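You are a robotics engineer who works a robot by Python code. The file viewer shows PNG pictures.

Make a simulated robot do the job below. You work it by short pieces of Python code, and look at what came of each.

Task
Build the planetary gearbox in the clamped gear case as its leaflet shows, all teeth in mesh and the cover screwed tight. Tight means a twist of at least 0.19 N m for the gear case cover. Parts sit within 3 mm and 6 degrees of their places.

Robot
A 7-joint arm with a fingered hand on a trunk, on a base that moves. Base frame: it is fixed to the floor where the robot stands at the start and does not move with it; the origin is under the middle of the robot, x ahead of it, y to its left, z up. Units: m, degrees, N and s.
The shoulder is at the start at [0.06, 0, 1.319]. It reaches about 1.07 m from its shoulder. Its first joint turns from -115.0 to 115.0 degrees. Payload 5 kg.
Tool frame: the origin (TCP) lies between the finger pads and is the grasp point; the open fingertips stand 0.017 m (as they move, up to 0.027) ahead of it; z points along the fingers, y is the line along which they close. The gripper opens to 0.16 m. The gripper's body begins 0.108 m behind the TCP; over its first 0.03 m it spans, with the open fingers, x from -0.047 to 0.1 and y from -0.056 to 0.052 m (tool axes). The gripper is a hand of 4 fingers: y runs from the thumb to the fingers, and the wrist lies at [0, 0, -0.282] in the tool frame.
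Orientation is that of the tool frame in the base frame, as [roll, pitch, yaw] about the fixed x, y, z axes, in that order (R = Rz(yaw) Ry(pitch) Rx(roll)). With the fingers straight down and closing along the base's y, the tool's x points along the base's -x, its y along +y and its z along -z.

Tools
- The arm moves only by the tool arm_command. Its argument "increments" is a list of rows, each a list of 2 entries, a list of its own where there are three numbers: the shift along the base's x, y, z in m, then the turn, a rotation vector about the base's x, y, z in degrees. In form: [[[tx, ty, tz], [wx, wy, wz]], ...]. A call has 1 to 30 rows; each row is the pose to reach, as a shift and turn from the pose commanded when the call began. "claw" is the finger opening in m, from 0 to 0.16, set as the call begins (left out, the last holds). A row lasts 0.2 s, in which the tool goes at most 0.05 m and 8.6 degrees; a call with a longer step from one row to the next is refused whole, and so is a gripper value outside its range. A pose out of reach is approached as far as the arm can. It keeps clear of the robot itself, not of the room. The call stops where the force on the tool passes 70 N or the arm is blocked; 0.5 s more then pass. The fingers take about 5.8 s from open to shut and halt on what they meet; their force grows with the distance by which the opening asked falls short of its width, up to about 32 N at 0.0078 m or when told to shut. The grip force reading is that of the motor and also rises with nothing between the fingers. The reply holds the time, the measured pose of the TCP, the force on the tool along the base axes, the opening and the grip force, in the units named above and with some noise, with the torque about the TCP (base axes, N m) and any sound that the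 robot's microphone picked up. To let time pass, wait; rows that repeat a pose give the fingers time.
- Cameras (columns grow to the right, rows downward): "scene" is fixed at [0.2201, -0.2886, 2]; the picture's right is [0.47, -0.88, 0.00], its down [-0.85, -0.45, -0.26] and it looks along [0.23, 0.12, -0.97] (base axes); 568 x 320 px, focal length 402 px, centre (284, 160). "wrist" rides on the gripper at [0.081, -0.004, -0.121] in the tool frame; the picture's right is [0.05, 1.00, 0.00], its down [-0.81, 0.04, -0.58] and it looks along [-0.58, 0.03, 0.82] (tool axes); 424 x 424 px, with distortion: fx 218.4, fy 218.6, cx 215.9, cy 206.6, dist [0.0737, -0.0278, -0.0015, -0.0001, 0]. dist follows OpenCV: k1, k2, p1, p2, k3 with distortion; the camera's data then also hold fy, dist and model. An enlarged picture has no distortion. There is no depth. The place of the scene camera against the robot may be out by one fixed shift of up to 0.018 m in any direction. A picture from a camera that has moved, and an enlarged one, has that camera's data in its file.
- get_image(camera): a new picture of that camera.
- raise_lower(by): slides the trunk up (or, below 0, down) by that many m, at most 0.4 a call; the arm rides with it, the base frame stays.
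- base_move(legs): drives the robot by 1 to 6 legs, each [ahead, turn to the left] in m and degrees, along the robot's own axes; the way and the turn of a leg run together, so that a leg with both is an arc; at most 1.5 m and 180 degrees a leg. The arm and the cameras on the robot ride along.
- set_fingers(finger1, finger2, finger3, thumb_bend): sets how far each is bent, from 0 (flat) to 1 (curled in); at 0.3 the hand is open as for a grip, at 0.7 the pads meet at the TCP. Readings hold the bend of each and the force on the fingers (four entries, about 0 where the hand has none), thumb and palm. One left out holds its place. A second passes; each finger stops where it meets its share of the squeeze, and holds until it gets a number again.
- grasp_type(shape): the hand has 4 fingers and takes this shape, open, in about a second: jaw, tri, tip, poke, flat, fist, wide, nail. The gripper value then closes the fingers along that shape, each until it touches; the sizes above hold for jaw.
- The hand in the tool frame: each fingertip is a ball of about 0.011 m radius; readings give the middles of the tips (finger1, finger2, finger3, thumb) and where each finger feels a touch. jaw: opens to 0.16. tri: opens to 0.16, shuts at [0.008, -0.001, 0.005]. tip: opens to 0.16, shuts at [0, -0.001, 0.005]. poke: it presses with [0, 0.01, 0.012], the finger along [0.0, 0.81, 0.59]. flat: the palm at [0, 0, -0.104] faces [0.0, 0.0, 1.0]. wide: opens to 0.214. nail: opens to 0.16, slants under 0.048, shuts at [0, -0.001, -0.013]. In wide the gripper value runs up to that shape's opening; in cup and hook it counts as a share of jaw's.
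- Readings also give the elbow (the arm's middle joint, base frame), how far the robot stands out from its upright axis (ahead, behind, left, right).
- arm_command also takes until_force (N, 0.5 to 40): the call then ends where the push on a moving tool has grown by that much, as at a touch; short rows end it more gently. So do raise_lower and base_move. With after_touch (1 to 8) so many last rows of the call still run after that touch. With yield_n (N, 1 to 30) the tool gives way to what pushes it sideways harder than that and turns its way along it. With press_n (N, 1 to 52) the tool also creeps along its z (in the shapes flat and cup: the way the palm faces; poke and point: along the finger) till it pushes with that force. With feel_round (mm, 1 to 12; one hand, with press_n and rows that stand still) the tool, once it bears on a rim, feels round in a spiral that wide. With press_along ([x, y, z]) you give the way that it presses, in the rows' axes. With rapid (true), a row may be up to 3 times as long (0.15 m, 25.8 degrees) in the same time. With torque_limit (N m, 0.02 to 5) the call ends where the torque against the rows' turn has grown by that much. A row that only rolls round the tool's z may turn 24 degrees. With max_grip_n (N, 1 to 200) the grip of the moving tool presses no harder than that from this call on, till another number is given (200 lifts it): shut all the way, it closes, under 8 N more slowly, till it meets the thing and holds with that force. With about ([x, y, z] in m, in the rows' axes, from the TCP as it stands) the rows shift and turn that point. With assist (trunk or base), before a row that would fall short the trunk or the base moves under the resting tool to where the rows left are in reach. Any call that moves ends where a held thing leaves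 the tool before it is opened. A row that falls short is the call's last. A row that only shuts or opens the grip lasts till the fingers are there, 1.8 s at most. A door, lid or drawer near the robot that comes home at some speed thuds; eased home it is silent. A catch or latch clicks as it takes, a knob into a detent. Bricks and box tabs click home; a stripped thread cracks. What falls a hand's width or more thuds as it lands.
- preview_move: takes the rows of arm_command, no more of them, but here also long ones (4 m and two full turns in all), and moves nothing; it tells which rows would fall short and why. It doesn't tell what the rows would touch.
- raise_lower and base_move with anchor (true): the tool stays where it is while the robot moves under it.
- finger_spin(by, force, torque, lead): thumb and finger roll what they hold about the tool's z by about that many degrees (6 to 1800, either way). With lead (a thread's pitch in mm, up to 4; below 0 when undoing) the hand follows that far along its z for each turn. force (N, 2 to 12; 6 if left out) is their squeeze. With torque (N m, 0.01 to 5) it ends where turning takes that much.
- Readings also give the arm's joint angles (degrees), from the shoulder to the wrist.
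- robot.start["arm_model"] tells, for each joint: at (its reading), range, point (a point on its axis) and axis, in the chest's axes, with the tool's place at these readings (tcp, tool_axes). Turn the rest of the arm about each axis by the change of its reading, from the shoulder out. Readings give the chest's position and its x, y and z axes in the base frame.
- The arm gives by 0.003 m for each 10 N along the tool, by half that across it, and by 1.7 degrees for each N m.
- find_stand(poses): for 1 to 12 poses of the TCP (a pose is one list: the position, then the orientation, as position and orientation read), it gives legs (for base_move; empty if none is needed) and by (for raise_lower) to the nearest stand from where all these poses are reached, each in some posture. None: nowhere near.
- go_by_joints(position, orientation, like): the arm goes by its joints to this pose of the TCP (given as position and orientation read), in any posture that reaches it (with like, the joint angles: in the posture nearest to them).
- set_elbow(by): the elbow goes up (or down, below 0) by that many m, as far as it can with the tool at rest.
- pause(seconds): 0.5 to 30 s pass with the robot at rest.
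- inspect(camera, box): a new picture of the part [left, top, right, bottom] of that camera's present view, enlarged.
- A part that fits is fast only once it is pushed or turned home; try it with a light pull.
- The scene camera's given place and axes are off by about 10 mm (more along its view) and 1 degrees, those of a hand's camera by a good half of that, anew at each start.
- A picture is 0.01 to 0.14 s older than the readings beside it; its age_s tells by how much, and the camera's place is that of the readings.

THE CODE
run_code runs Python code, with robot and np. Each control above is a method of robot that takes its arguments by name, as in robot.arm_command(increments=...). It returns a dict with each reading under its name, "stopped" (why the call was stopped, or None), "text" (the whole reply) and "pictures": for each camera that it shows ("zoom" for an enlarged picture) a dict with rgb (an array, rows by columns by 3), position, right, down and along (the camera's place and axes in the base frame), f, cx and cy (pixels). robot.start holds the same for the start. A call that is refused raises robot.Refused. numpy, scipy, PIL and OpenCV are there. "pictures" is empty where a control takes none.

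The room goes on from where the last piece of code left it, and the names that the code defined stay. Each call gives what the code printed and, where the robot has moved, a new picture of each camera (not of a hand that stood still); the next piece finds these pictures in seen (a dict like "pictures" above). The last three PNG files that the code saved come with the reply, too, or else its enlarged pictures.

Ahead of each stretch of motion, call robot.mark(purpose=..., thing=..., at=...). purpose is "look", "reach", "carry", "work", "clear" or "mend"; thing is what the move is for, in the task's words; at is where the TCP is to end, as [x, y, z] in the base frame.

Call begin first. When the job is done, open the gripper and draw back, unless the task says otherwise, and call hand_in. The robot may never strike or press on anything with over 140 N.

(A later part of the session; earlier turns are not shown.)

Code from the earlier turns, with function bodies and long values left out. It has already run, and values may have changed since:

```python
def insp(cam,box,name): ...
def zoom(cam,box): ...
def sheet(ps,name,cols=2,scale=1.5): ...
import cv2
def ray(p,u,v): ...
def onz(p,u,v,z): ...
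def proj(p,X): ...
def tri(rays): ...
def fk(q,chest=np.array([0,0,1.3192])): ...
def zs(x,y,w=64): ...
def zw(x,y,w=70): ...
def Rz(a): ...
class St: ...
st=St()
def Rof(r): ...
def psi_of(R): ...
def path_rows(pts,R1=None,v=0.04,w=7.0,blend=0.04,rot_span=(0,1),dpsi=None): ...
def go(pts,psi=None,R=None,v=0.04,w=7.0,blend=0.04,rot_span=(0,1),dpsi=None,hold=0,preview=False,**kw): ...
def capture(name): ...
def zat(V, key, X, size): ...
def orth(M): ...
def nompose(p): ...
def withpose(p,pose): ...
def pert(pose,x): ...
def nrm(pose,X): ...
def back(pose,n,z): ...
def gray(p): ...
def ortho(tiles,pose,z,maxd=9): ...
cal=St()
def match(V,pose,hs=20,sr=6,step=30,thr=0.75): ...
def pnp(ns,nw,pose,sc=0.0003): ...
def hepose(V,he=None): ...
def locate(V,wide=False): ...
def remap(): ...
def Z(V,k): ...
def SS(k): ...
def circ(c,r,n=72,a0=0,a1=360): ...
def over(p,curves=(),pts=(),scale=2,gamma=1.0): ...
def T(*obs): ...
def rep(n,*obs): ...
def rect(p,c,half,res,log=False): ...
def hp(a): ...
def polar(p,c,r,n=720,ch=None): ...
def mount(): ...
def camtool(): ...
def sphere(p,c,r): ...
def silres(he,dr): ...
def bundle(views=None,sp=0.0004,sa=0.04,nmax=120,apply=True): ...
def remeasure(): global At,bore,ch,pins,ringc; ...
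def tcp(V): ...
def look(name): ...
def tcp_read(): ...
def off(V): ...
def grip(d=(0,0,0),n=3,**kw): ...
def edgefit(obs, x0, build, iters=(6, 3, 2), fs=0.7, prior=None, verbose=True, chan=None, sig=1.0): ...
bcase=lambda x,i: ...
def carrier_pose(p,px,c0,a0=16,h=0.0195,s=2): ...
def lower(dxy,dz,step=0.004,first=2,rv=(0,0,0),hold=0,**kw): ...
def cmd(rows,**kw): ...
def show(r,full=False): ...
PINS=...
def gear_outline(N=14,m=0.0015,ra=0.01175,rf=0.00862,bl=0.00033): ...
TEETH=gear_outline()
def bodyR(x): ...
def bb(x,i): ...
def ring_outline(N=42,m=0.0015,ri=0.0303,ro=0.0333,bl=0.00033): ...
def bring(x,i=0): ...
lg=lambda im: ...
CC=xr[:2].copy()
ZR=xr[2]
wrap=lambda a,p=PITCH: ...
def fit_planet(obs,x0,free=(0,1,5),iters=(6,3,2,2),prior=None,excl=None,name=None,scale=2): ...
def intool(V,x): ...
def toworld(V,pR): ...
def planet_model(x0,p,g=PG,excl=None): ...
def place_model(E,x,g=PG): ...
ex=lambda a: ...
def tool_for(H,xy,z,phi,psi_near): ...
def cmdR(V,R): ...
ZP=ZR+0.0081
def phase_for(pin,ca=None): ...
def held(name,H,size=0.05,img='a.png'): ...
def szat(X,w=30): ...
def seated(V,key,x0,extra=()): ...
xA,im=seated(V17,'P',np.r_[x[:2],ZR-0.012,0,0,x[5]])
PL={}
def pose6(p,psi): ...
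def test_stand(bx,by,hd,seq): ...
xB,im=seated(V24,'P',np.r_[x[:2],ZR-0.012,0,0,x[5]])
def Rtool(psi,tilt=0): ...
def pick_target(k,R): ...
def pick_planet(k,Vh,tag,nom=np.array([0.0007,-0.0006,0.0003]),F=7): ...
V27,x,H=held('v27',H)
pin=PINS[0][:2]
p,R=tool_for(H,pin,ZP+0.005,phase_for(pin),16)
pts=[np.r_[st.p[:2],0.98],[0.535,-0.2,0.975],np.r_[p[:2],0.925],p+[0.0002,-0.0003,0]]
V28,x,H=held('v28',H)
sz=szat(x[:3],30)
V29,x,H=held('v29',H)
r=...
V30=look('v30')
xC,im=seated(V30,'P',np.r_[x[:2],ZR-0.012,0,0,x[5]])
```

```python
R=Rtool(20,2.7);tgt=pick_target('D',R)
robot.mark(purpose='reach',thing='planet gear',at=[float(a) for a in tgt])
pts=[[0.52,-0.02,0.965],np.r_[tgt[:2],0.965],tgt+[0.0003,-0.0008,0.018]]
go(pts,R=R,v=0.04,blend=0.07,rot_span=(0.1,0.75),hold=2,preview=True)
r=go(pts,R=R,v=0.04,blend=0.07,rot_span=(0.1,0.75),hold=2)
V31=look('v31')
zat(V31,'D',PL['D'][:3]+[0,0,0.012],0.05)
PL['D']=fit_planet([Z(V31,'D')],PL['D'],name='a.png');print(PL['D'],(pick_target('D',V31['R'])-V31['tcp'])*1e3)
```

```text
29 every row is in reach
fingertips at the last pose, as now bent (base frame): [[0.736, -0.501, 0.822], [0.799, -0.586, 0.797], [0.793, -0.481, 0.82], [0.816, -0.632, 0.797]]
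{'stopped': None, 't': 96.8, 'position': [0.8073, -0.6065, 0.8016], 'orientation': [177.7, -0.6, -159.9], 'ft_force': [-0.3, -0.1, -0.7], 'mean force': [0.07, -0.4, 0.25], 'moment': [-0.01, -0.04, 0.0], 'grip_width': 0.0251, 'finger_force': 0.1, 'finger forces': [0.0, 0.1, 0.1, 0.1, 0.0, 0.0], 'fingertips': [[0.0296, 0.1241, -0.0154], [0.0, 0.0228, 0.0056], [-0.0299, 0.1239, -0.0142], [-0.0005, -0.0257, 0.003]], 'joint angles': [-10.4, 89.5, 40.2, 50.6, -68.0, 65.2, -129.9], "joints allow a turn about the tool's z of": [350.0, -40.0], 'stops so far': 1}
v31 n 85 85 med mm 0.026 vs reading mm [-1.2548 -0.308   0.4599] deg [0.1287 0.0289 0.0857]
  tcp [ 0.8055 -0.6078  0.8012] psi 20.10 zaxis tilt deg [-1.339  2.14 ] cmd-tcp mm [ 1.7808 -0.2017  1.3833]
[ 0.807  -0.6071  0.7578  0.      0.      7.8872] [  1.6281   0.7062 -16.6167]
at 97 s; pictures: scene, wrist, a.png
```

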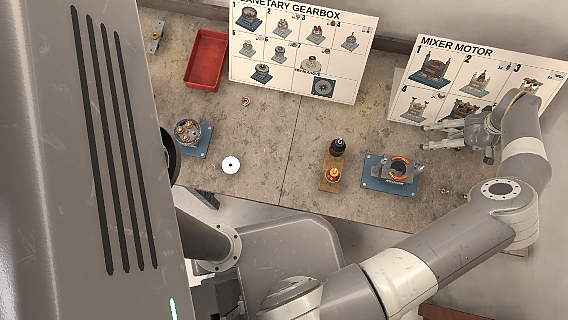

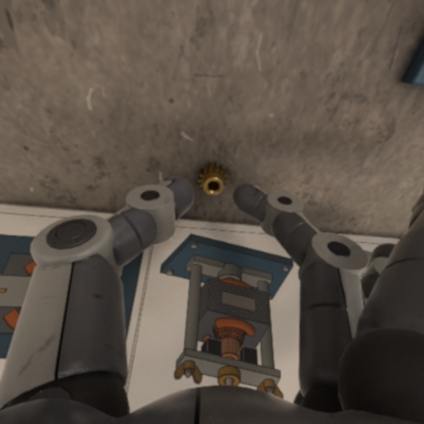

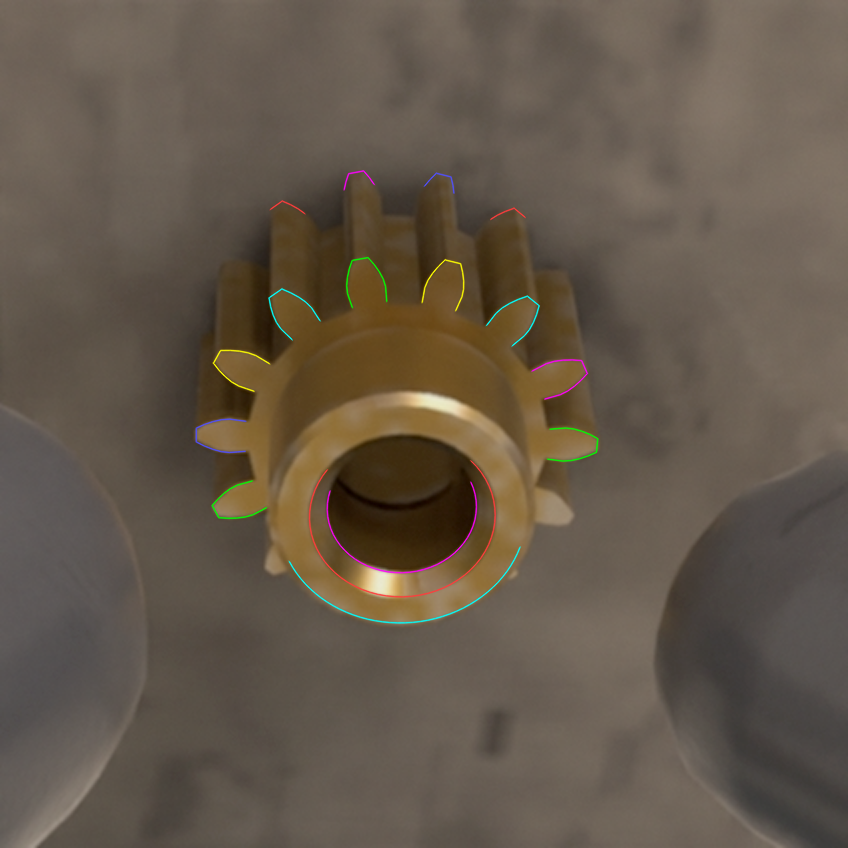

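```python
res=pick_planet('D',V31,'v32',nom=np.array([0.0007,-0.0005,0.001]))
if res:
    V32,x,H=res
    if abs(H[0][0])<0.0015 and H[0][2]<0.0288 and st.last['finger_force']>3.5:
        robot.mark(purpose='carry',thing='planet gear',at=[float(PINS[3][0]),float(PINS[3][1]),float(ZR+0.02)])
        r=cmd([[[0,0,z],[0,0,0]] for z in (0.001,0.003,0.006,0.009,0.010)]);show(r)
        V33,x,H=held('v33',H)
```

```text
{'stopped': None, 't': 97.8, 'position': [0.8093, -0.6061, 0.7845], 'orientation': [177.5, -0.6, -159.9], 'ft_force': [0.8, 0.5, -0.4], 'moment': [0.02, 0.0, -0.02], 'grip_width': 0.0251, 'finger_force': 0.1, 'finger forces': [0.0, 0.0, 0.0, 0.0, 0.0, 0.0], 'fingertips': [[0.0296, 0.1241, -0.0154], [0.0, 0.0228, 0.0056], [-0.0299, 0.1239, -0.0142], [-0.0005, -0.0257, 0.003]], 'joint angles': [-11.5, 91.9, 40.0, 47.5, -67.7, 65.1, -131.0], "joints allow a turn about the tool's z of": [340.0, -40.0], 'stops so far': 1}
v32a n 63 63 med mm 0.028 vs reading mm [-0.7056 -0.0828  0.2627] deg [0.0696 0.0111 0.1188]
  tcp [ 0.8078 -0.6066  0.7844] psi 20.09 zaxis tilt deg [-1.3657  2.173 ] cmd-tcp mm [ 0.3555 -0.8907  1.308 ]
error mm [-0.6687 -0.4802  0.193 ]
{'stopped': None, 't': 99.4, 'position': [0.8064, -0.6055, 0.7855], 'orientation': [177.5, -0.5, -159.8], 'ft_force': [-0.4, 1.0, 0.9], 'mean force': [0.23, 0.23, 1.65], 'moment': [0.03, 0.0, -0.02], 'grip_width': 0.0137, 'finger_force': 4.9, 'finger forces': [0.0, 4.7, 0.0, 0.0, 3.9, 0.0], 'fingertips': [[0.0301, 0.1076, -0.0021], [0.0, 0.0165, 0.0064], [-0.0305, 0.1085, -0.0017], [0.0002, -0.0185, 0.0042]], 'touch': [None, [0.001, 0.0088, 0.0101], None, [-0.0006, -0.0106, 0.0079]], 'joint angles': [-11.3, 91.7, 40.0, 47.9, -67.7, 64.9, -130.8], "joints allow a turn about the tool's z of": [340.0, -40.0], 'stops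 so far': 1}
v32b n 57 57 med mm 0.032 vs reading mm [-1.1569 -1.3561  0.817 ] deg [ 0.0588 -0.0124  0.029 ]
  tcp [ 0.8067 -0.6069  0.7852] psi 20.09 zaxis tilt deg [-1.2802  2.1679] cmd-tcp mm [ 0.8943 -0.9965  0.7033]
[ 0.8077 -0.6064  0.7572  1.1377 -1.0546  8.4327] [ 0.807  -0.6071  0.7578  0.      0.      7.8872]
[-0.0013 -0.0011  0.0279]
{'stopped': None, 't': 100.8, 'position': [0.8066, -0.6073, 0.7948], 'orientation': [177.5, -0.5, -159.8], 'ft_force': [0.0, 0.0, -0.2], 'moment': [0.02, 0.02, -0.02], 'grip_width': 0.0136, 'finger_force': 7.0, 'finger forces': [0.0, 5.8, 0.0, 0.1, 5.7, 0.1], 'fingertips': [[0.0294, 0.0957, 0.0039], [0.0002, 0.0153, 0.0059], [-0.0299, 0.0957, 0.004], [0.0002, -0.0179, 0.0036]], 'touch': [None, [0.0014, 0.0084, 0.0073], None, [0.0002, -0.0085, 0.0067]], 'joint angles': [-10.8, 90.4, 39.9, 49.5, -67.6, 64.9, -130.3], "joints allow a turn about the tool's z of": [350.0, -40.0], 'stops so far': 1}
v33 n 66 66 med mm 0.036 vs reading mm [-1.3276  1.073  -0.1126] deg [ 0.0326 -0.1058 -0.0698]
  tcp [ 0.806  -0.6082  0.7946] psi 20.11 zaxis tilt deg [-1.2778  2.1061] cmd-tcp mm [1.5708 0.29   1.2681]
expected [ 0.807  -0.6078  0.7667  1.0763 -1.0573  8.4448] 
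seen     [ 0.8084 -0.6081  0.7648 -0.3748 -2.5625  3.6408] in tool [-0.0025 -0.002   0.0297]
at 101 s; pictures: scene, wrist, b.png, a.png
```

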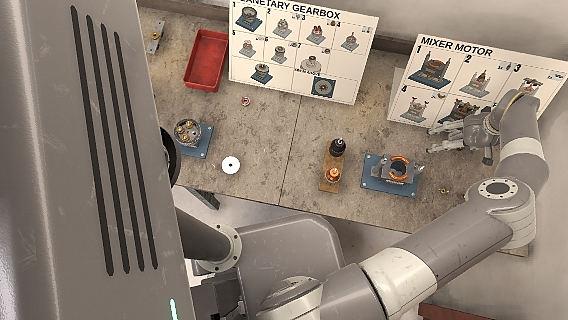

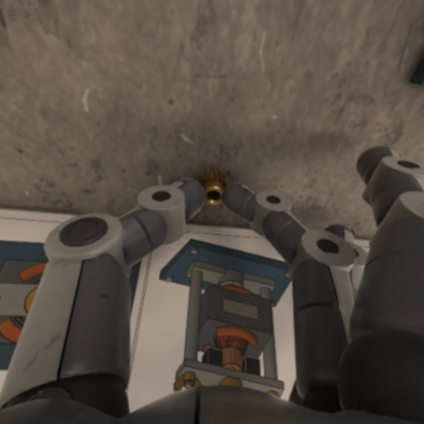

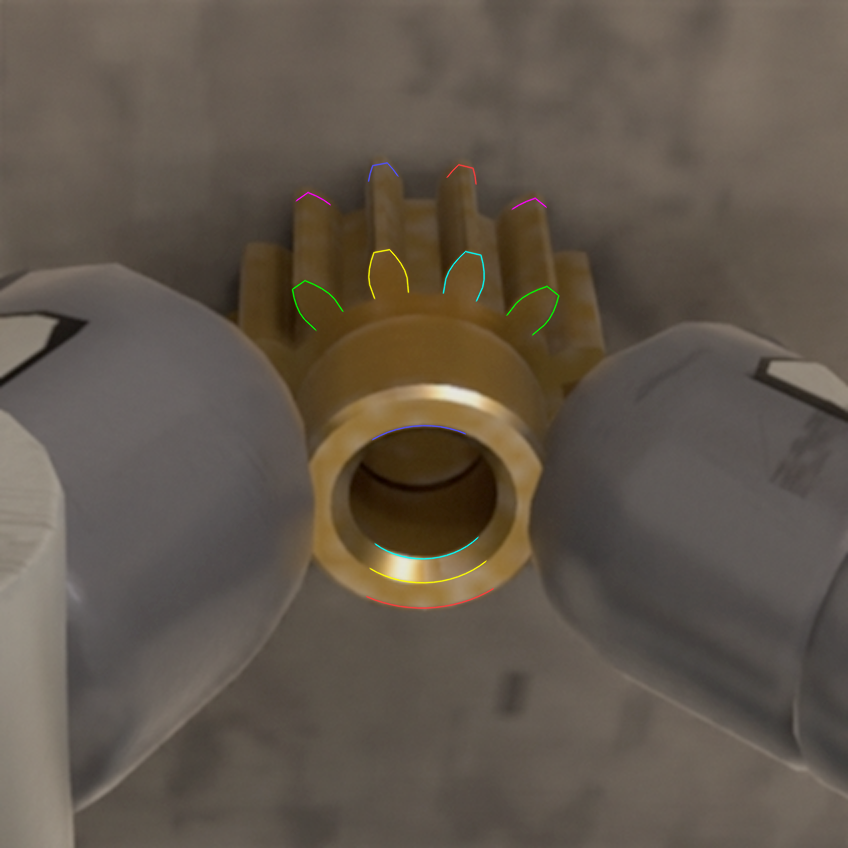

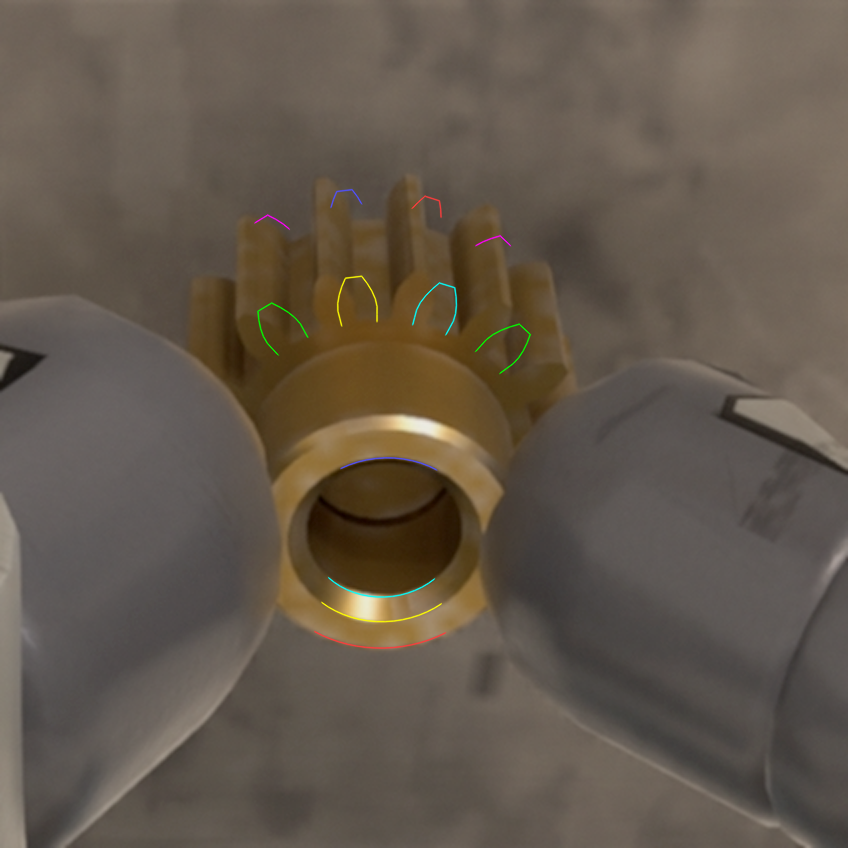

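```python
def score(p,curves):
    G=cv2.GaussianBlur(p['rgb'].astype(np.float32),(0,0),1.0);tot=[]
    for C,_ in curves:
        uv=proj(p,C);t=np.gradient(uv,axis=0);n=np.c_[t[:,1],-t[:,0]];n/=np.linalg.norm(n,axis=1)[:,None]
        Q=(uv[:,None]+n[:,None]*np.array([-1.2,1.2])[None,:,None]-0.5).astype(np.float32)
        I=cv2.remap(G,Q[...,0],Q[...,1],cv2.INTER_LINEAR);tot+=list(np.minimum(np.linalg.norm(I[:,0]-I[:,1],axis=1),25))
    return np.mean(tot)
def fit_multi(p,x0,img=None):
    res=[];red=lambda im:2.0*(0.7*im[...,0]+0.4*im[...,1]-0.1*im[...,2])
    for dph in (-5,-2.5,0,2.5,5):
        for d in ((0,0),(2,0),(-2,0),(0,2),(0,-2)):
            x=np.array(x0,float);top=x[:3]+bodyR(x)@[0,0,0.021];x[5]+=dph;x[3:5]+=d;x[:3]=top-bodyR(x)@[0,0,0.021]
            E=planet_model(x,p,excl=ex)
            x=edgefit([p],x,lambda y,i:place_model(E,y),iters=(8,5,3,2,2),verbose=False,chan=red)
            res.append((score(p,place_model(E,x)),x))
    res.sort(key=lambda a:-a[0]);x=np.median([a[1] for a in res if a[0]>res[0][0]*0.985],0)
    print('scores',np.round([a[0] for a in res[:8]],2))
    if img: sheet([over(p,[c for c,_ in place_model(planet_model(x,p,excl=ex),x)],gamma=.7)],img,scale=1,cols=1)
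    return x
def held(name,H,size=0.05,img='a.png'):
    V=look(name);x0=toworld(V,H)
    zat(V,'P',x0[:3]+[0,0,0.008],size)
    x=fit_multi(Z(V,'P'),x0,img);H2=intool(V,x)
    print('expected',x0,'\nseen    ',x,'in tool',H2[0]);return V,x,H2
x=fit_multi(Z(V33,'P'),[0.807,-0.6078,0.7667,0,0,8.44],'a.png');H=intool(V33,x);print(x,H[0])
```

```text
scores [17.04 16.9  16.9  16.9  16.88 16.87 16.87 16.86]
[ 0.8062 -0.6086  0.767  -0.1222 -0.1838 12.4632] [-0.0003 -0.0017  0.0275]
at 101 s; pictures: a.png
```

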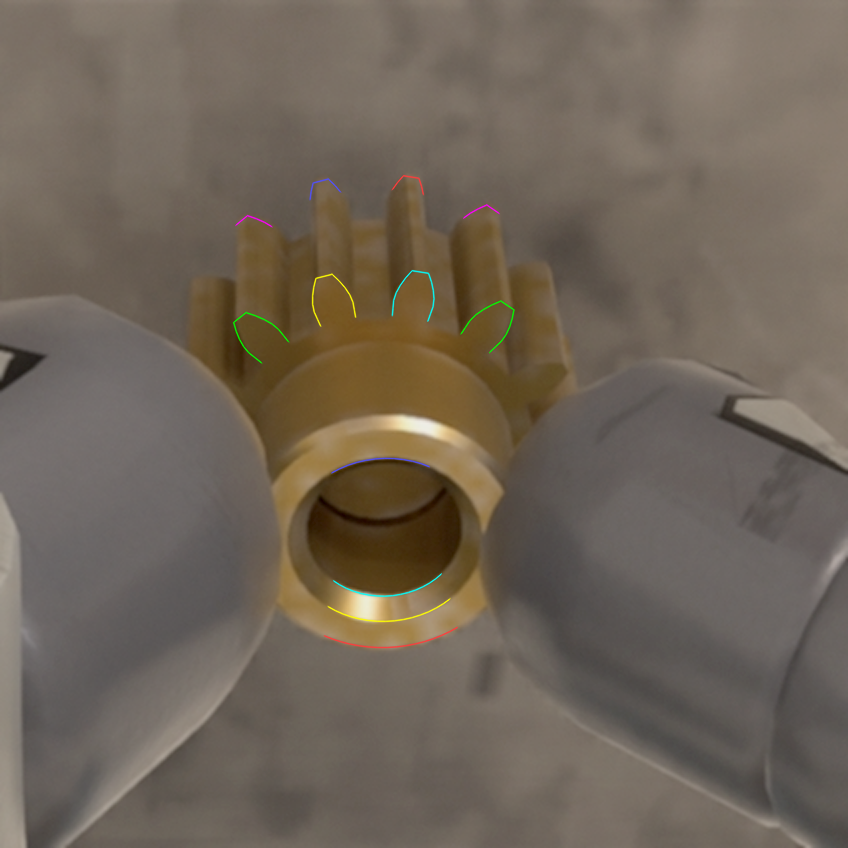

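```python
pin=np.array([0.4468,0.1274])
p,R=tool_for(H,pin,ZP+0.006,phase_for(pin),16);print(p,psi_of(R),np.degrees(R[:2,2]))
pts=[np.r_[st.p[:2],0.98],[0.58,-0.15,0.975],np.r_[p[:2],0.925],p+[0.0003,0.0,0.0005]]
print(len(path_rows(pts,cmdR(V33,R),0.044,7,0.07)))
r=go(pts,R=cmdR(V33,R),v=0.044,blend=0.07,rot_span=(0.2,0.9),hold=2)
V34,x,H=held('v34',H)
sheet([over(withpose(zat(V34,'case',np.r_[CC,ZR+0.005],0.09),V34['pose']),[circ(q,0.0023) for q in PINS],gamma=.7,scale=2.5)],'b.png',cols=1,scale=1)
print('to pin mm',(pin-x[:2])*1e3,'phase',wrap(x[5]),phase_for(pin))
```

```text
[0.4467 0.1278 0.885 ] 13.516201089747009 [-1.196   2.3811]
25
{'stopped': None, 't': 106.3, 'position': [0.4458, 0.1279, 0.884], 'orientation': [177.5, -0.7, -166.5], 'ft_force': [-0.1, -0.5, 0.2], 'mean force': [0.41, 0.31, -0.61], 'moment': [-0.01, 0.02, -0.01], 'grip_width': 0.0136, 'finger_force': 7.0, 'finger forces': [0.0, 5.3, 0.0, 0.0, 5.6, 0.1], 'fingertips': [[0.0301, 0.0944, 0.0046], [-0.0001, 0.0146, 0.0052], [-0.03, 0.0939, 0.0049], [0.0002, -0.0179, 0.0036]], 'touch': [None, [0.0017, 0.0079, 0.0072], None, [-0.0013, -0.0084, 0.0057]], 'joint angles': [-74.4, 69.6, 45.0, 96.0, -79.7, 50.5, -13.9], "joints allow a turn about the tool's z of": [220.0, -160.0], 'stops so far': 1}
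v34 n 161 211 med mm 0.118 vs reading mm [0.4528 1.0361 0.6981] deg [-0.0249  0.0044  0.0307]
  tcp [0.4466 0.1288 0.8838] psi 13.51 zaxis tilt deg [-1.3433  2.2235] cmd-tcp mm [ 0.4739 -0.9993  1.7568]
scores [19.68 19.68 19.68 19.67 19.66 19.65 19.64 19.63]
expected [ 0.4466  0.1283  0.8562 -0.1579  0.1477  5.8668] 
seen     [ 0.4467  0.1285  0.8565  0.2997 -1.2149  8.2858] in tool [-0.0005 -0.0015  0.0272]
to pin mm [ 0.0525 -1.1208] phase 8.285803630809777 5.872332345238636
at 106 s; pictures: scene, wrist, a.png, b.png
```

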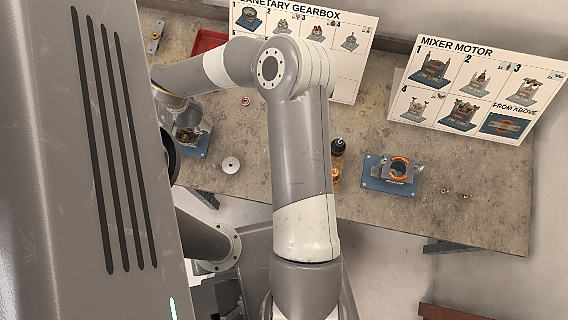

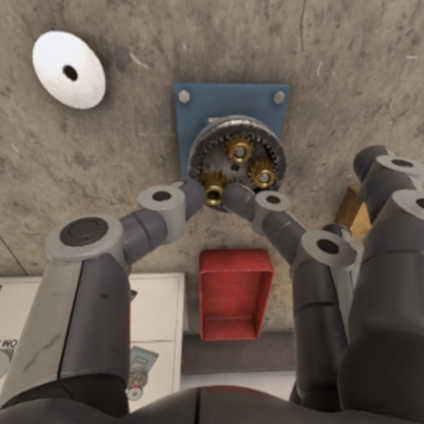

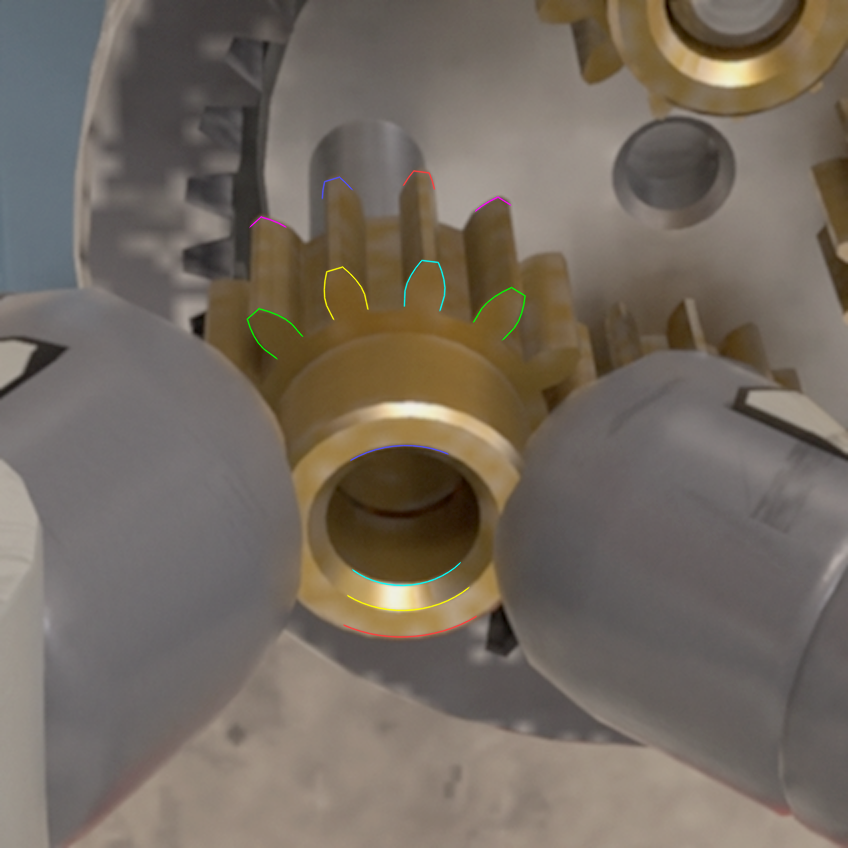

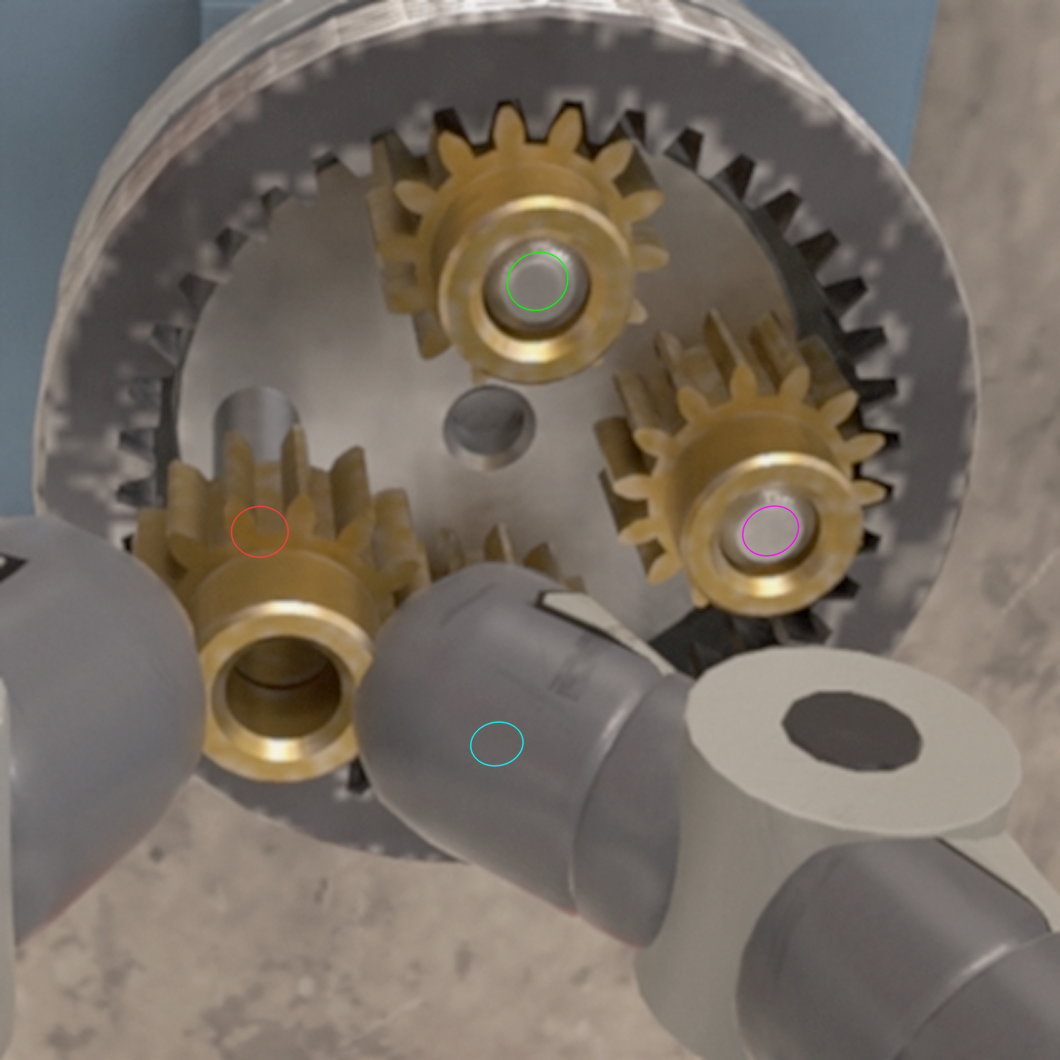

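```python
r=lower([0.0003,-0.0008],ZR-0.0055-x[2]-0.0005,step=0.0022,first=1,rv=(0,0.6,-2.7),until_force=3)
V35,x,H=held('v35',H);print('bottom - ring',(x[2]-ZR)*1e3,wrap(x[5]),phase_for(x))
```

```text
{'stopped': None, 't': 108.5, 'position': [0.4467, 0.1279, 0.8639], 'orientation': [177.7, -1.2, -169.2], 'ft_force': [-1.0, -0.4, 0.0], 'moment': [-0.01, -0.01, 0.0], 'grip_width': 0.0116, 'finger_force': 6.5, 'finger forces': [0.1, 5.9, 0.1, 0.0, 5.0, 0.0], 'fingertips': [[0.0301, 0.0944, 0.0046], [0.0005, 0.0152, 0.0063], [-0.03, 0.0939, 0.0049], [-0.0004, -0.018, 0.0033]], 'touch': [None, [0.0008, 0.0077, 0.0075], None, [-0.001, -0.0087, 0.0063]], 'joint angles': [-75.1, 71.6, 43.7, 94.7, -79.8, 49.4, -11.1], "joints allow a turn about the tool's z of": [210.0, -160.0], 'stops so far': 1}
v35 n 144 182 med mm 0.201 vs reading mm [1.0535 0.639  0.7912] deg [-0.038   0.187  -0.0113]
  tcp [0.447  0.1276 0.8647] psi 10.80 zaxis tilt deg [-1.7469  2.0307] cmd-tcp mm [ 0.327  -0.5822  1.6856]
scores [21.07 21.05 21.04 21.04 21.03 21.03 21.01 21.  ]
expected [ 0.4469  0.1272  0.8375 -0.0119 -0.7172  5.5843] 
seen     [ 0.4473  0.1273  0.837  -0.58   -2.136   6.8178] in tool [-0.0009 -0.0014  0.0276]
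bottom - ring -6.341262487031596 6.8178446380619135 3.354718198563564
at 109 s; pictures: scene, wrist, a.png
```

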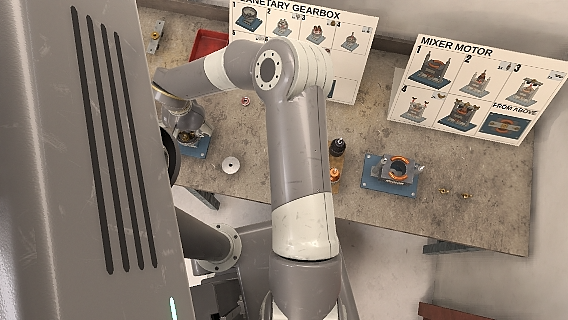

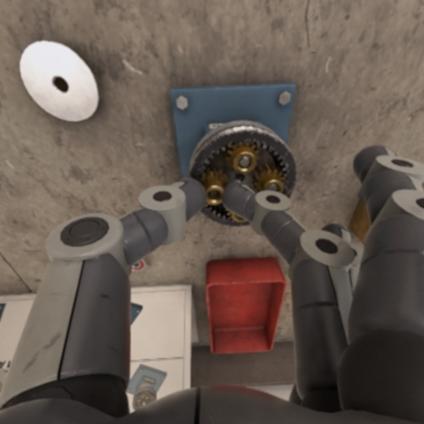

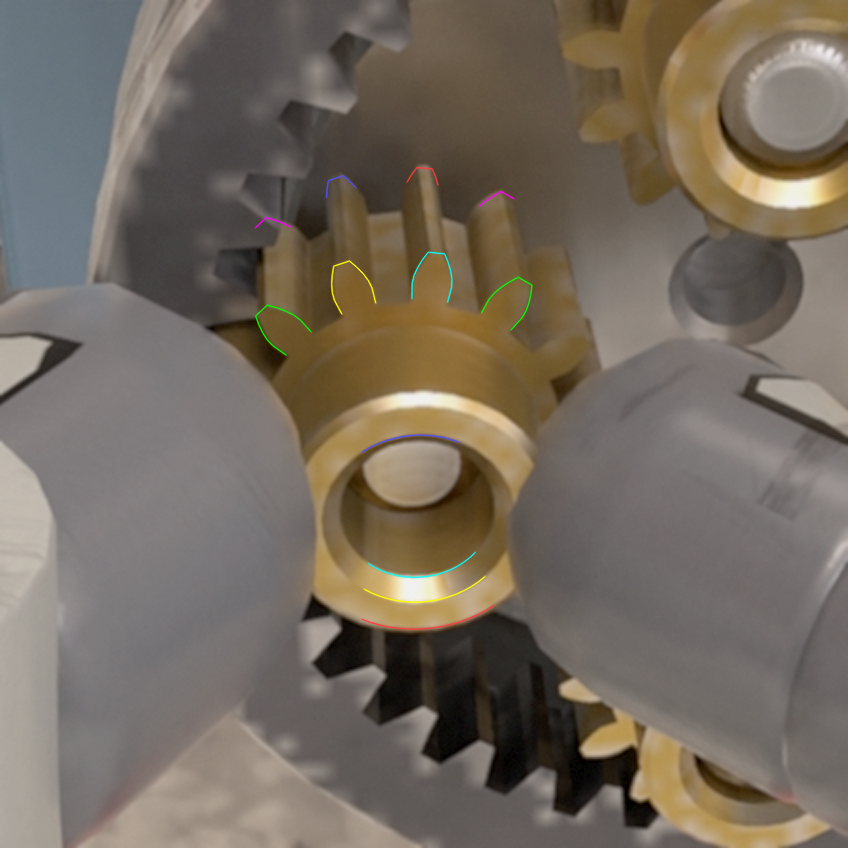

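```python
robot.mark(purpose='clear',thing='planet gear',at=[float(st.p[0]),float(st.p[1]+0.018),float(st.p[2]+0.055)])
r=cmd([[list(map(float,d)),[0,0,0]] for d in ([0,0,0.0],[0,0,0.0005],[0,0,0.003],[0,0,0.010],[0,0.002,0.024],[0,0.010,0.043],[0,0.018,0.055],[0,0.018,0.055])],claw=0.026);show(r)
V36=look('v36');zat(V36,'case',np.r_[CC,ZR+0.003],0.085)
ims=[];XS=[]
for k,xx in zip('ABCD',(xA,xB,xC,np.r_[pin,ZR-0.012,0,0,6])):
    zat(V36,k,np.r_[xx[:2],ZR],0.04);y,im=seated(V36,k,xx);ims.append(im);XS.append(y)
sheet(ims,'a.png',scale=0.8)
sheet([over(Z(V36,'case'),[circ(q,0.0023) for q in PINS],gamma=.7,scale=3)],'b.png',scale=1,cols=1)
```

```text
{'stopped': None, 't': 111.2, 'position': [0.4474, 0.1459, 0.9227], 'orientation': [177.7, -1.1, -169.2], 'ft_force': [-0.2, -0.2, 0.4], 'moment': [0.01, 0.01, -0.01], 'grip_width': 0.0254, 'finger_force': 0.1, 'finger forces': [0.0, 0.0, 0.0, 0.1, 0.0, 0.1], 'fingertips': [[0.0299, 0.1251, -0.0147], [-0.0002, 0.0231, 0.0072], [-0.03, 0.1225, -0.0123], [0.0003, -0.0256, 0.0034]], 'joint angles': [-74.4, 67.2, 47.9, 94.5, -76.9, 55.1, -15.2], "joints allow a turn about the tool's z of": [210.0, -150.0], 'stops so far': 1}
v36 n 281 350 med mm 0.044 vs reading mm [0.5425 0.1714 0.4896] deg [ 0.0923 -0.1711  0.1439]
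  tcp [0.4468 0.1452 0.9228] psi 10.89 zaxis tilt deg [-1.5531  2.1876] cmd-tcp mm [ 0.5621 -0.1575 -1.4382]
A [ 0.4356  0.1679  0.8312  0.      0.     52.6535] bottom-ring mm -12.18 phase 1.22 wanted 2.68 r 20.76
B [0.4615 0.1531 0.8313 0.     0.     6.1313] bottom-ring mm -12.10 phase 6.13 wanted 6.44 r 20.73
C [  0.4213   0.1418   0.8313   0.       0.     -50.3246] bottom-ring mm -12.06 phase 1.10 wanted 1.31 r 21.06
D [0.4468 0.1276 0.8312 0.     0.     6.1018] bottom-ring mm -12.18 phase 6.10 wanted 5.66 r 21.04
at 111 s; pictures: scene, wrist, a.png, b.png
```

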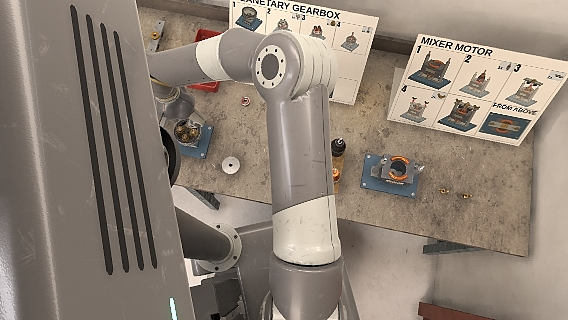

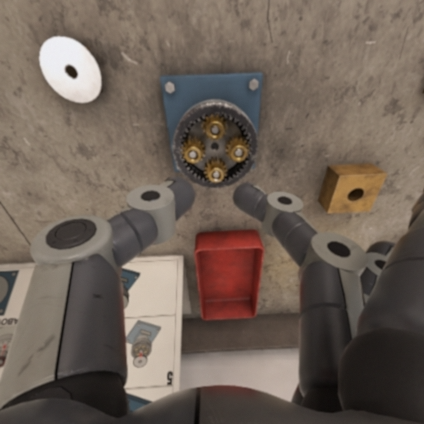

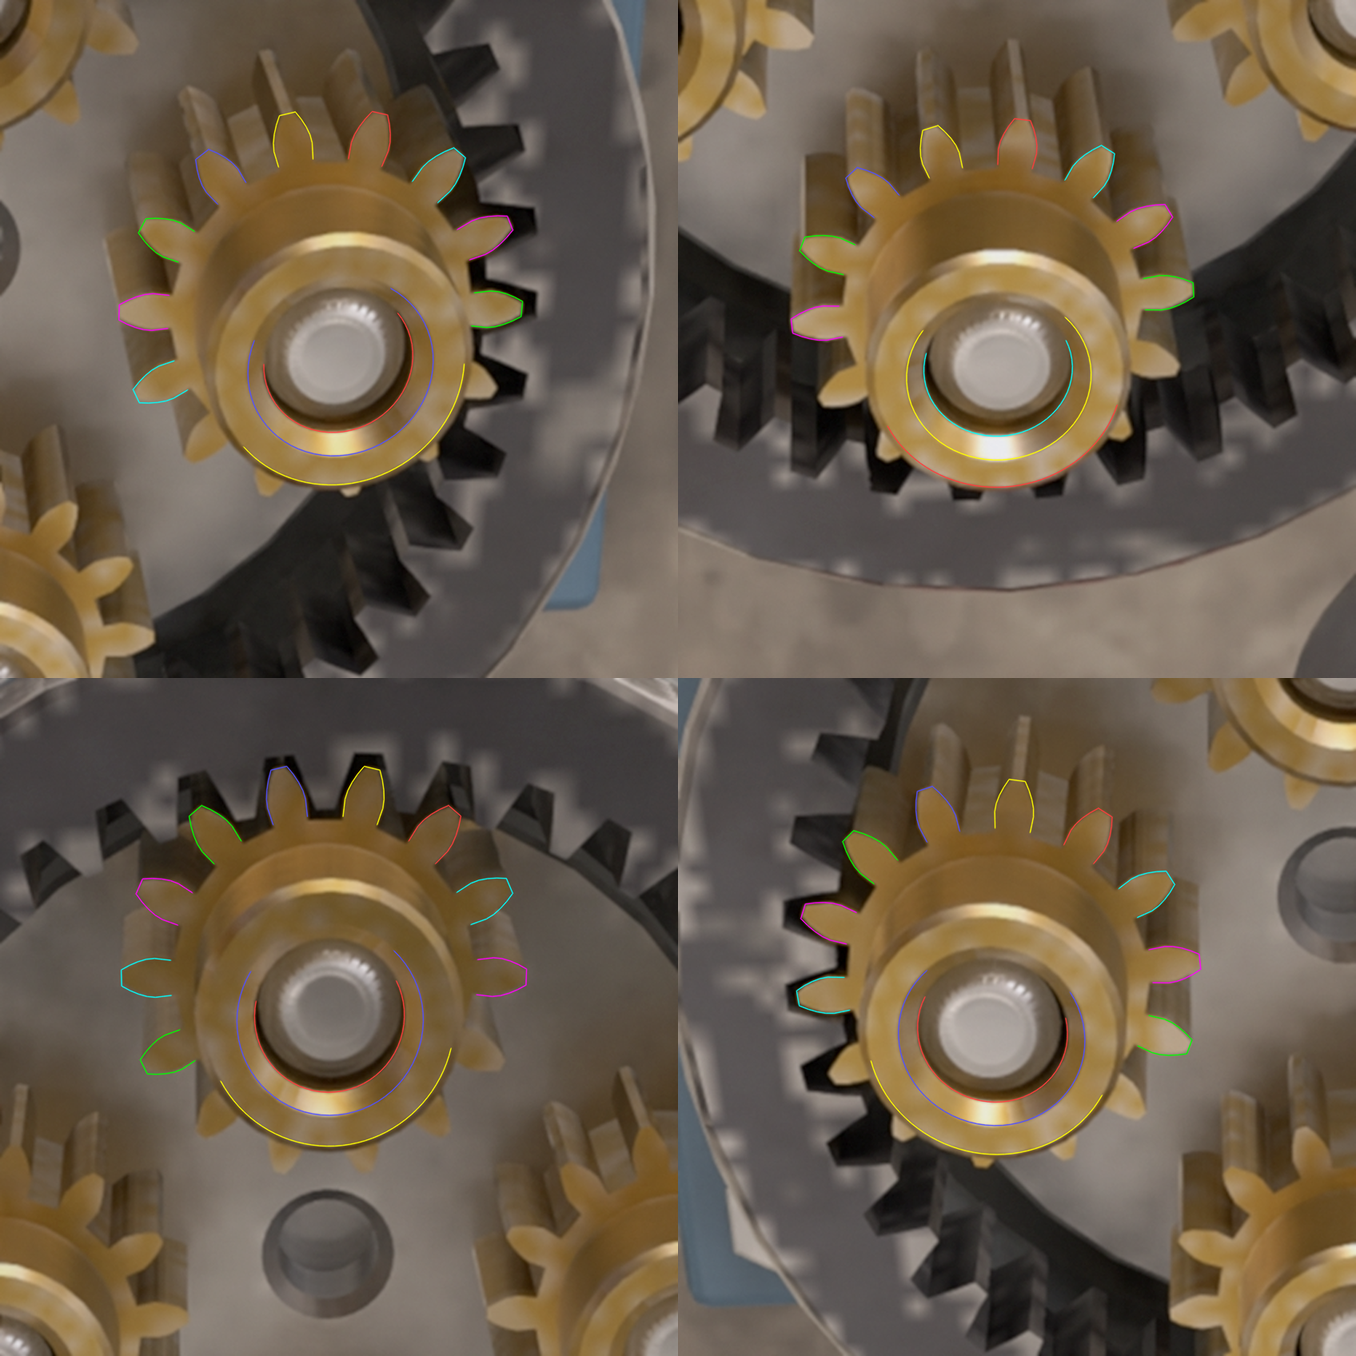

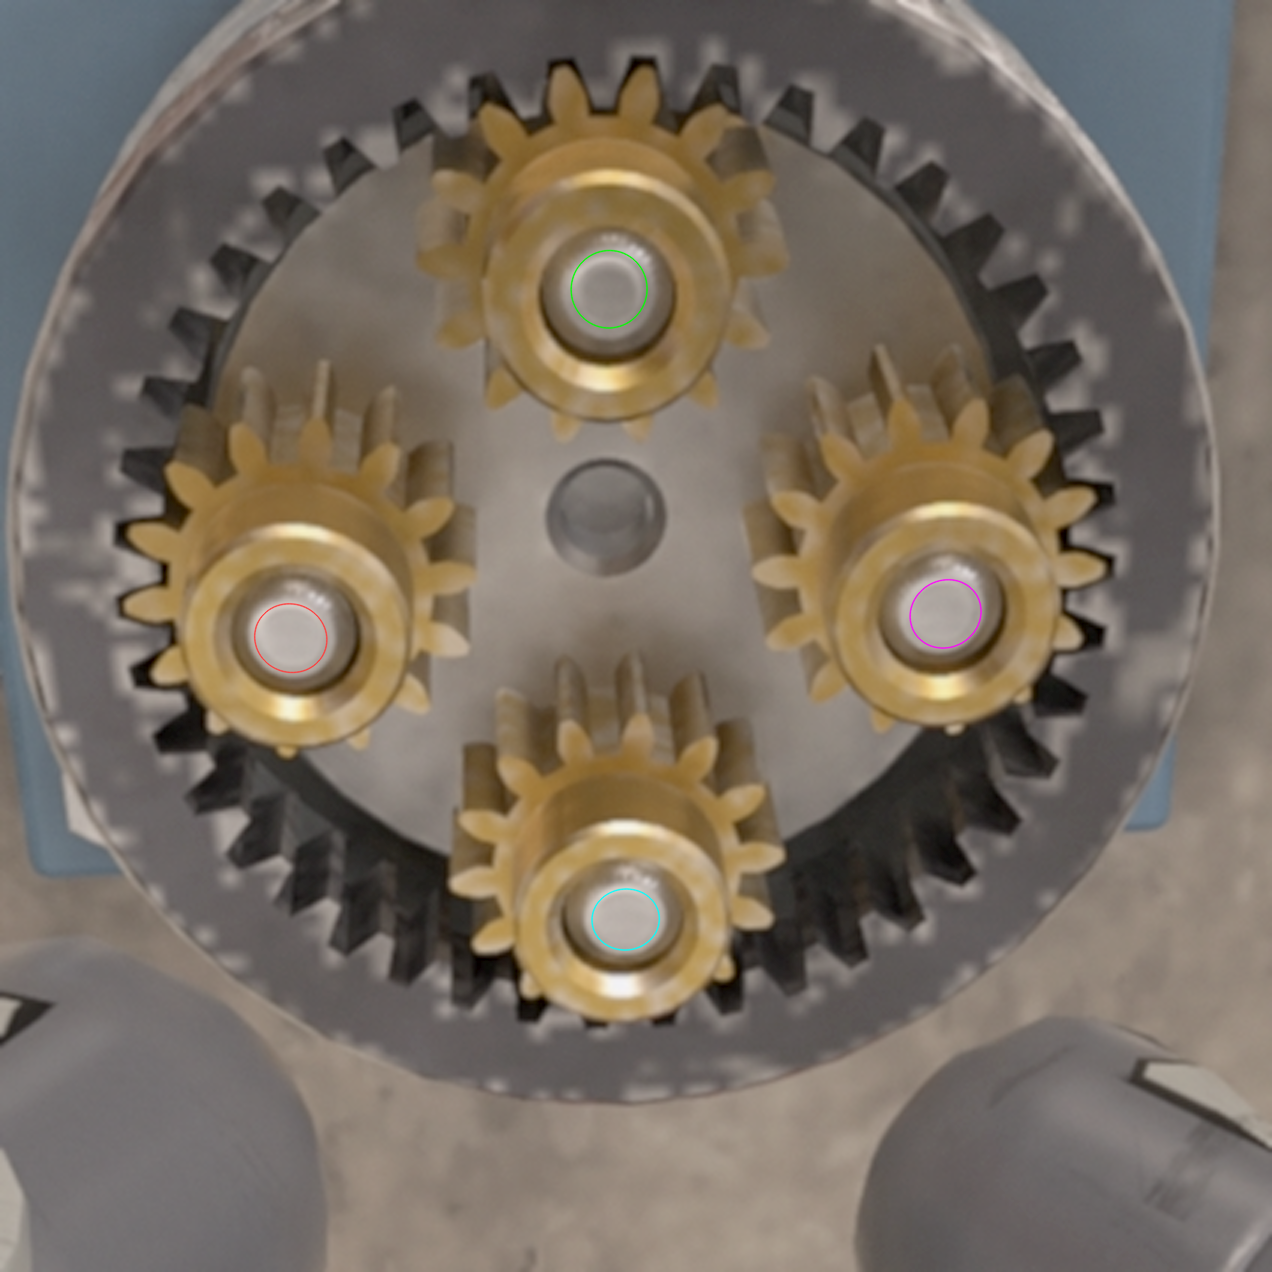

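```python
robot.mark(purpose='reach',thing='sun gear',at=[0.32,0.393,0.83])
r=robot.base_move(legs=[[-0.563,-41.4]]);st.last=r;print(r['stopped'],r['robot x, y, heading'],r['position'],r['t'])
if not r['stopped']:
    r=robot.base_move(legs=[[0,100]],anchor=True);st.last=r;print(r['text'])
```

```text
None [-0.0626, 0.2046, -91.2] [0.4847, 0.3242, 0.9235] 114.9
t: 129.2
position: [0.4879, 0.312, 0.9222]
orientation: [177.5, -1.0, 147.3]
ft_force: [0.4, 0.4, -0.7]
moment: [0.0, -0.03, 0.03]
grip_width: 0.0254
finger_force: 0.0
shape: tip
bend: [0.01, 0.64, 0.03, 0.63]
finger forces: [0.0, 0.0, 0.0, 0.0, 0.0, 0.0]
fingertips: [[0.0299, 0.1251, -0.0147], [-0.0002, 0.0231, 0.0072], [-0.03, 0.1225, -0.0123], [0.0003, -0.0256, 0.0034]]
joint angles: [23.3, 53.4, 31.2, 109.9, -58.1, 34.3, -16.9]
elbow: [0.3168, 0.1411, 1.5254]
trunk travel left (down, up): [-0.929, 0.061]
robot x, y, heading: [-0.0668, 0.1996, 7.6]
stands out: [0.682, 0.302, 0.345, 0.345]
chest position: [-0.0649, 0.2018, 1.3193]
chest axes: [[0.9913, 0.1314, 0.0], [-0.1314, 0.9913, 0.0], [0.0, 0.0, 1.0]]
stops so far: 1
at 129 s; pictures: scene, wrist
```

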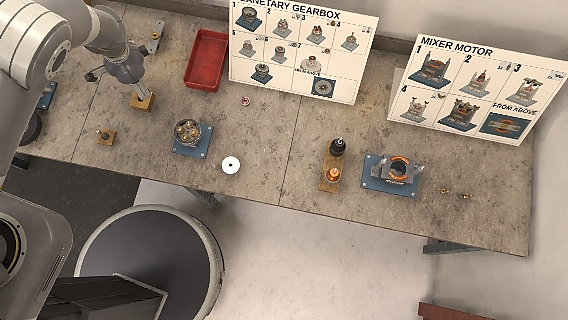

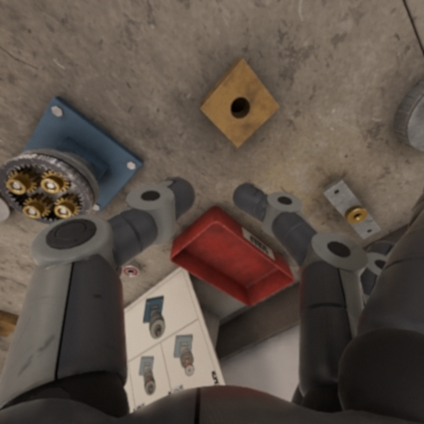

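```python
Rold=st.R.copy();st.p=np.array(r['position']);st.R=Rz(psi_of(Rof(r))-psi_of(Rold))@Rold
V37=look('v37');st.p=V37['tcp']+[0.0007,0.0004,0.0003];st.R=Rz(psi_of(V37['R'])-psi_of(Rold)+0.05)@Rold;V37['cR']=st.R.copy()
p=SS('sun');q=lambda u,v,z:onz(p,(u-852)/1.5,(v-480)/1.5,z)
def onaxis(p,u,v,xy):
    o,d=ray(p,u,v);t=((np.array(xy)-o[:2])@d[:2])/(d[:2]@d[:2]);X=o+t*d;return X[2],np.linalg.norm(X[:2]-xy)
bc=q(1437,946,cal.z);zb,_=onaxis(p,(1409-852)/1.5,(925-480)/1.5,bc[:2]);print('block h',zb-cal.z)
cs=np.array([q(u,v,zb) for u,v in[(1196,555),(1510,617),(1409,925),(1091,860)]]);SC=cs.mean(0)[:2];print(SC,np.linalg.norm(cs[0]-cs[1]))
zg=onaxis(p,(1270-852)/1.5,(712-480)/1.5,SC);zt=onaxis(p,(1122-852)/1.5,(603-480)/1.5,SC);print('gear top',zg[0]-cal.z,zg[1],'shaft top',zt[0]-cal.z,zt[1])
# clearance of the sun's outline against the four planets
def dense(teeth,n=4):
    P=[]
    for t in teeth:
        for a,b in zip(t[:-1],t[1:]):
            for s in np.arange(n)/n: P.append(a+(b-a)*s)
    return np.array(P)[:,:2]
from scipy import ndimage
res_=0.00002;N_=2000
img=np.zeros((N_,N_),np.uint8)
for y in XS:
    poly=(TEETH.reshape(-1,3)@Rz(y[5]).T)[:,:2]+y[:2]-CC
    cv2.fillPoly(img,[np.round(poly/res_+N_/2).astype(np.int32)],1)
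sd=(ndimage.distance_transform_edt(img==0)-ndimage.distance_transform_edt(img==1))*res_
DP=dense(TEETH)
def clear(dx,dy,ph):
    P=(DP@Rz(ph)[:2,:2].T+[dx,dy])/res_+N_/2
    return ndimage.map_coordinates(sd,[P[:,1],P[:,0]],order=1).min()
best=sorted([(clear(dx*1e-3,dy*1e-3,ph)*1e3,dx,dy,ph) for dx in np.arange(-1,0.41,0.1) for dy in np.arange(-1.2,0.21,0.1) for ph in np.arange(12,18,0.25)],reverse=True)
print(np.round(best[:5],3))
for dx,dy in[(0,0),(-0.15,-0.35),(-0.4,-0.35),(-0.4,-0.6)]: print(dx,dy,max((round(clear(dx*1e-3,dy*1e-3,ph)*1e3,3),ph) for ph in np.arange(12,18,0.25)))
print('hole',(onz(Z(V36,'case'),605/3,517/3,ZR-0.012)[:2]-CC)*1e3)
sz=szat(np.r_[SC,0.79],30);sheet([over(sz,scale=2.5,gamma=.6)],'a.png',cols=1,scale=1)
```

```text
v37 n 217 246 med mm 0.038 vs reading mm [0.0707 1.2497 0.7662] deg [-0.0793 -0.0602 -0.0353]
  tcp [0.4874 0.3122 0.9218] psi -32.75 zaxis tilt deg [0.5251 2.652 ] cmd-tcp mm [ 0.5253 -0.2075  0.42  ]
block h 0.010261776205078066
[0.319  0.3945] 0.049340966646338205
gear top 0.021736875408677303 0.00035122979934696524 shaft top 0.07043284124023508 0.00024747599927994773
[[-0.105 -0.3   -0.9   14.25 ]
 [-0.107 -0.3   -0.9   14.5  ]
 [-0.114 -0.2   -0.9   13.75 ]
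 [-0.114 -0.3   -0.8   14.5  ]
 [-0.117 -0.3   -0.9   14.   ]]
0 0 (np.float64(-0.605), np.float64(14.5))
-0.15 -0.35 (np.float64(-0.339), np.float64(15.0))
-0.4 -0.35 (np.float64(-0.389), np.float64(15.5))
-0.4 -0.6 (np.float64(-0.177), np.float64(15.5))
hole [-0.3947 -0.5248]
at 129 s; pictures: a.png
```

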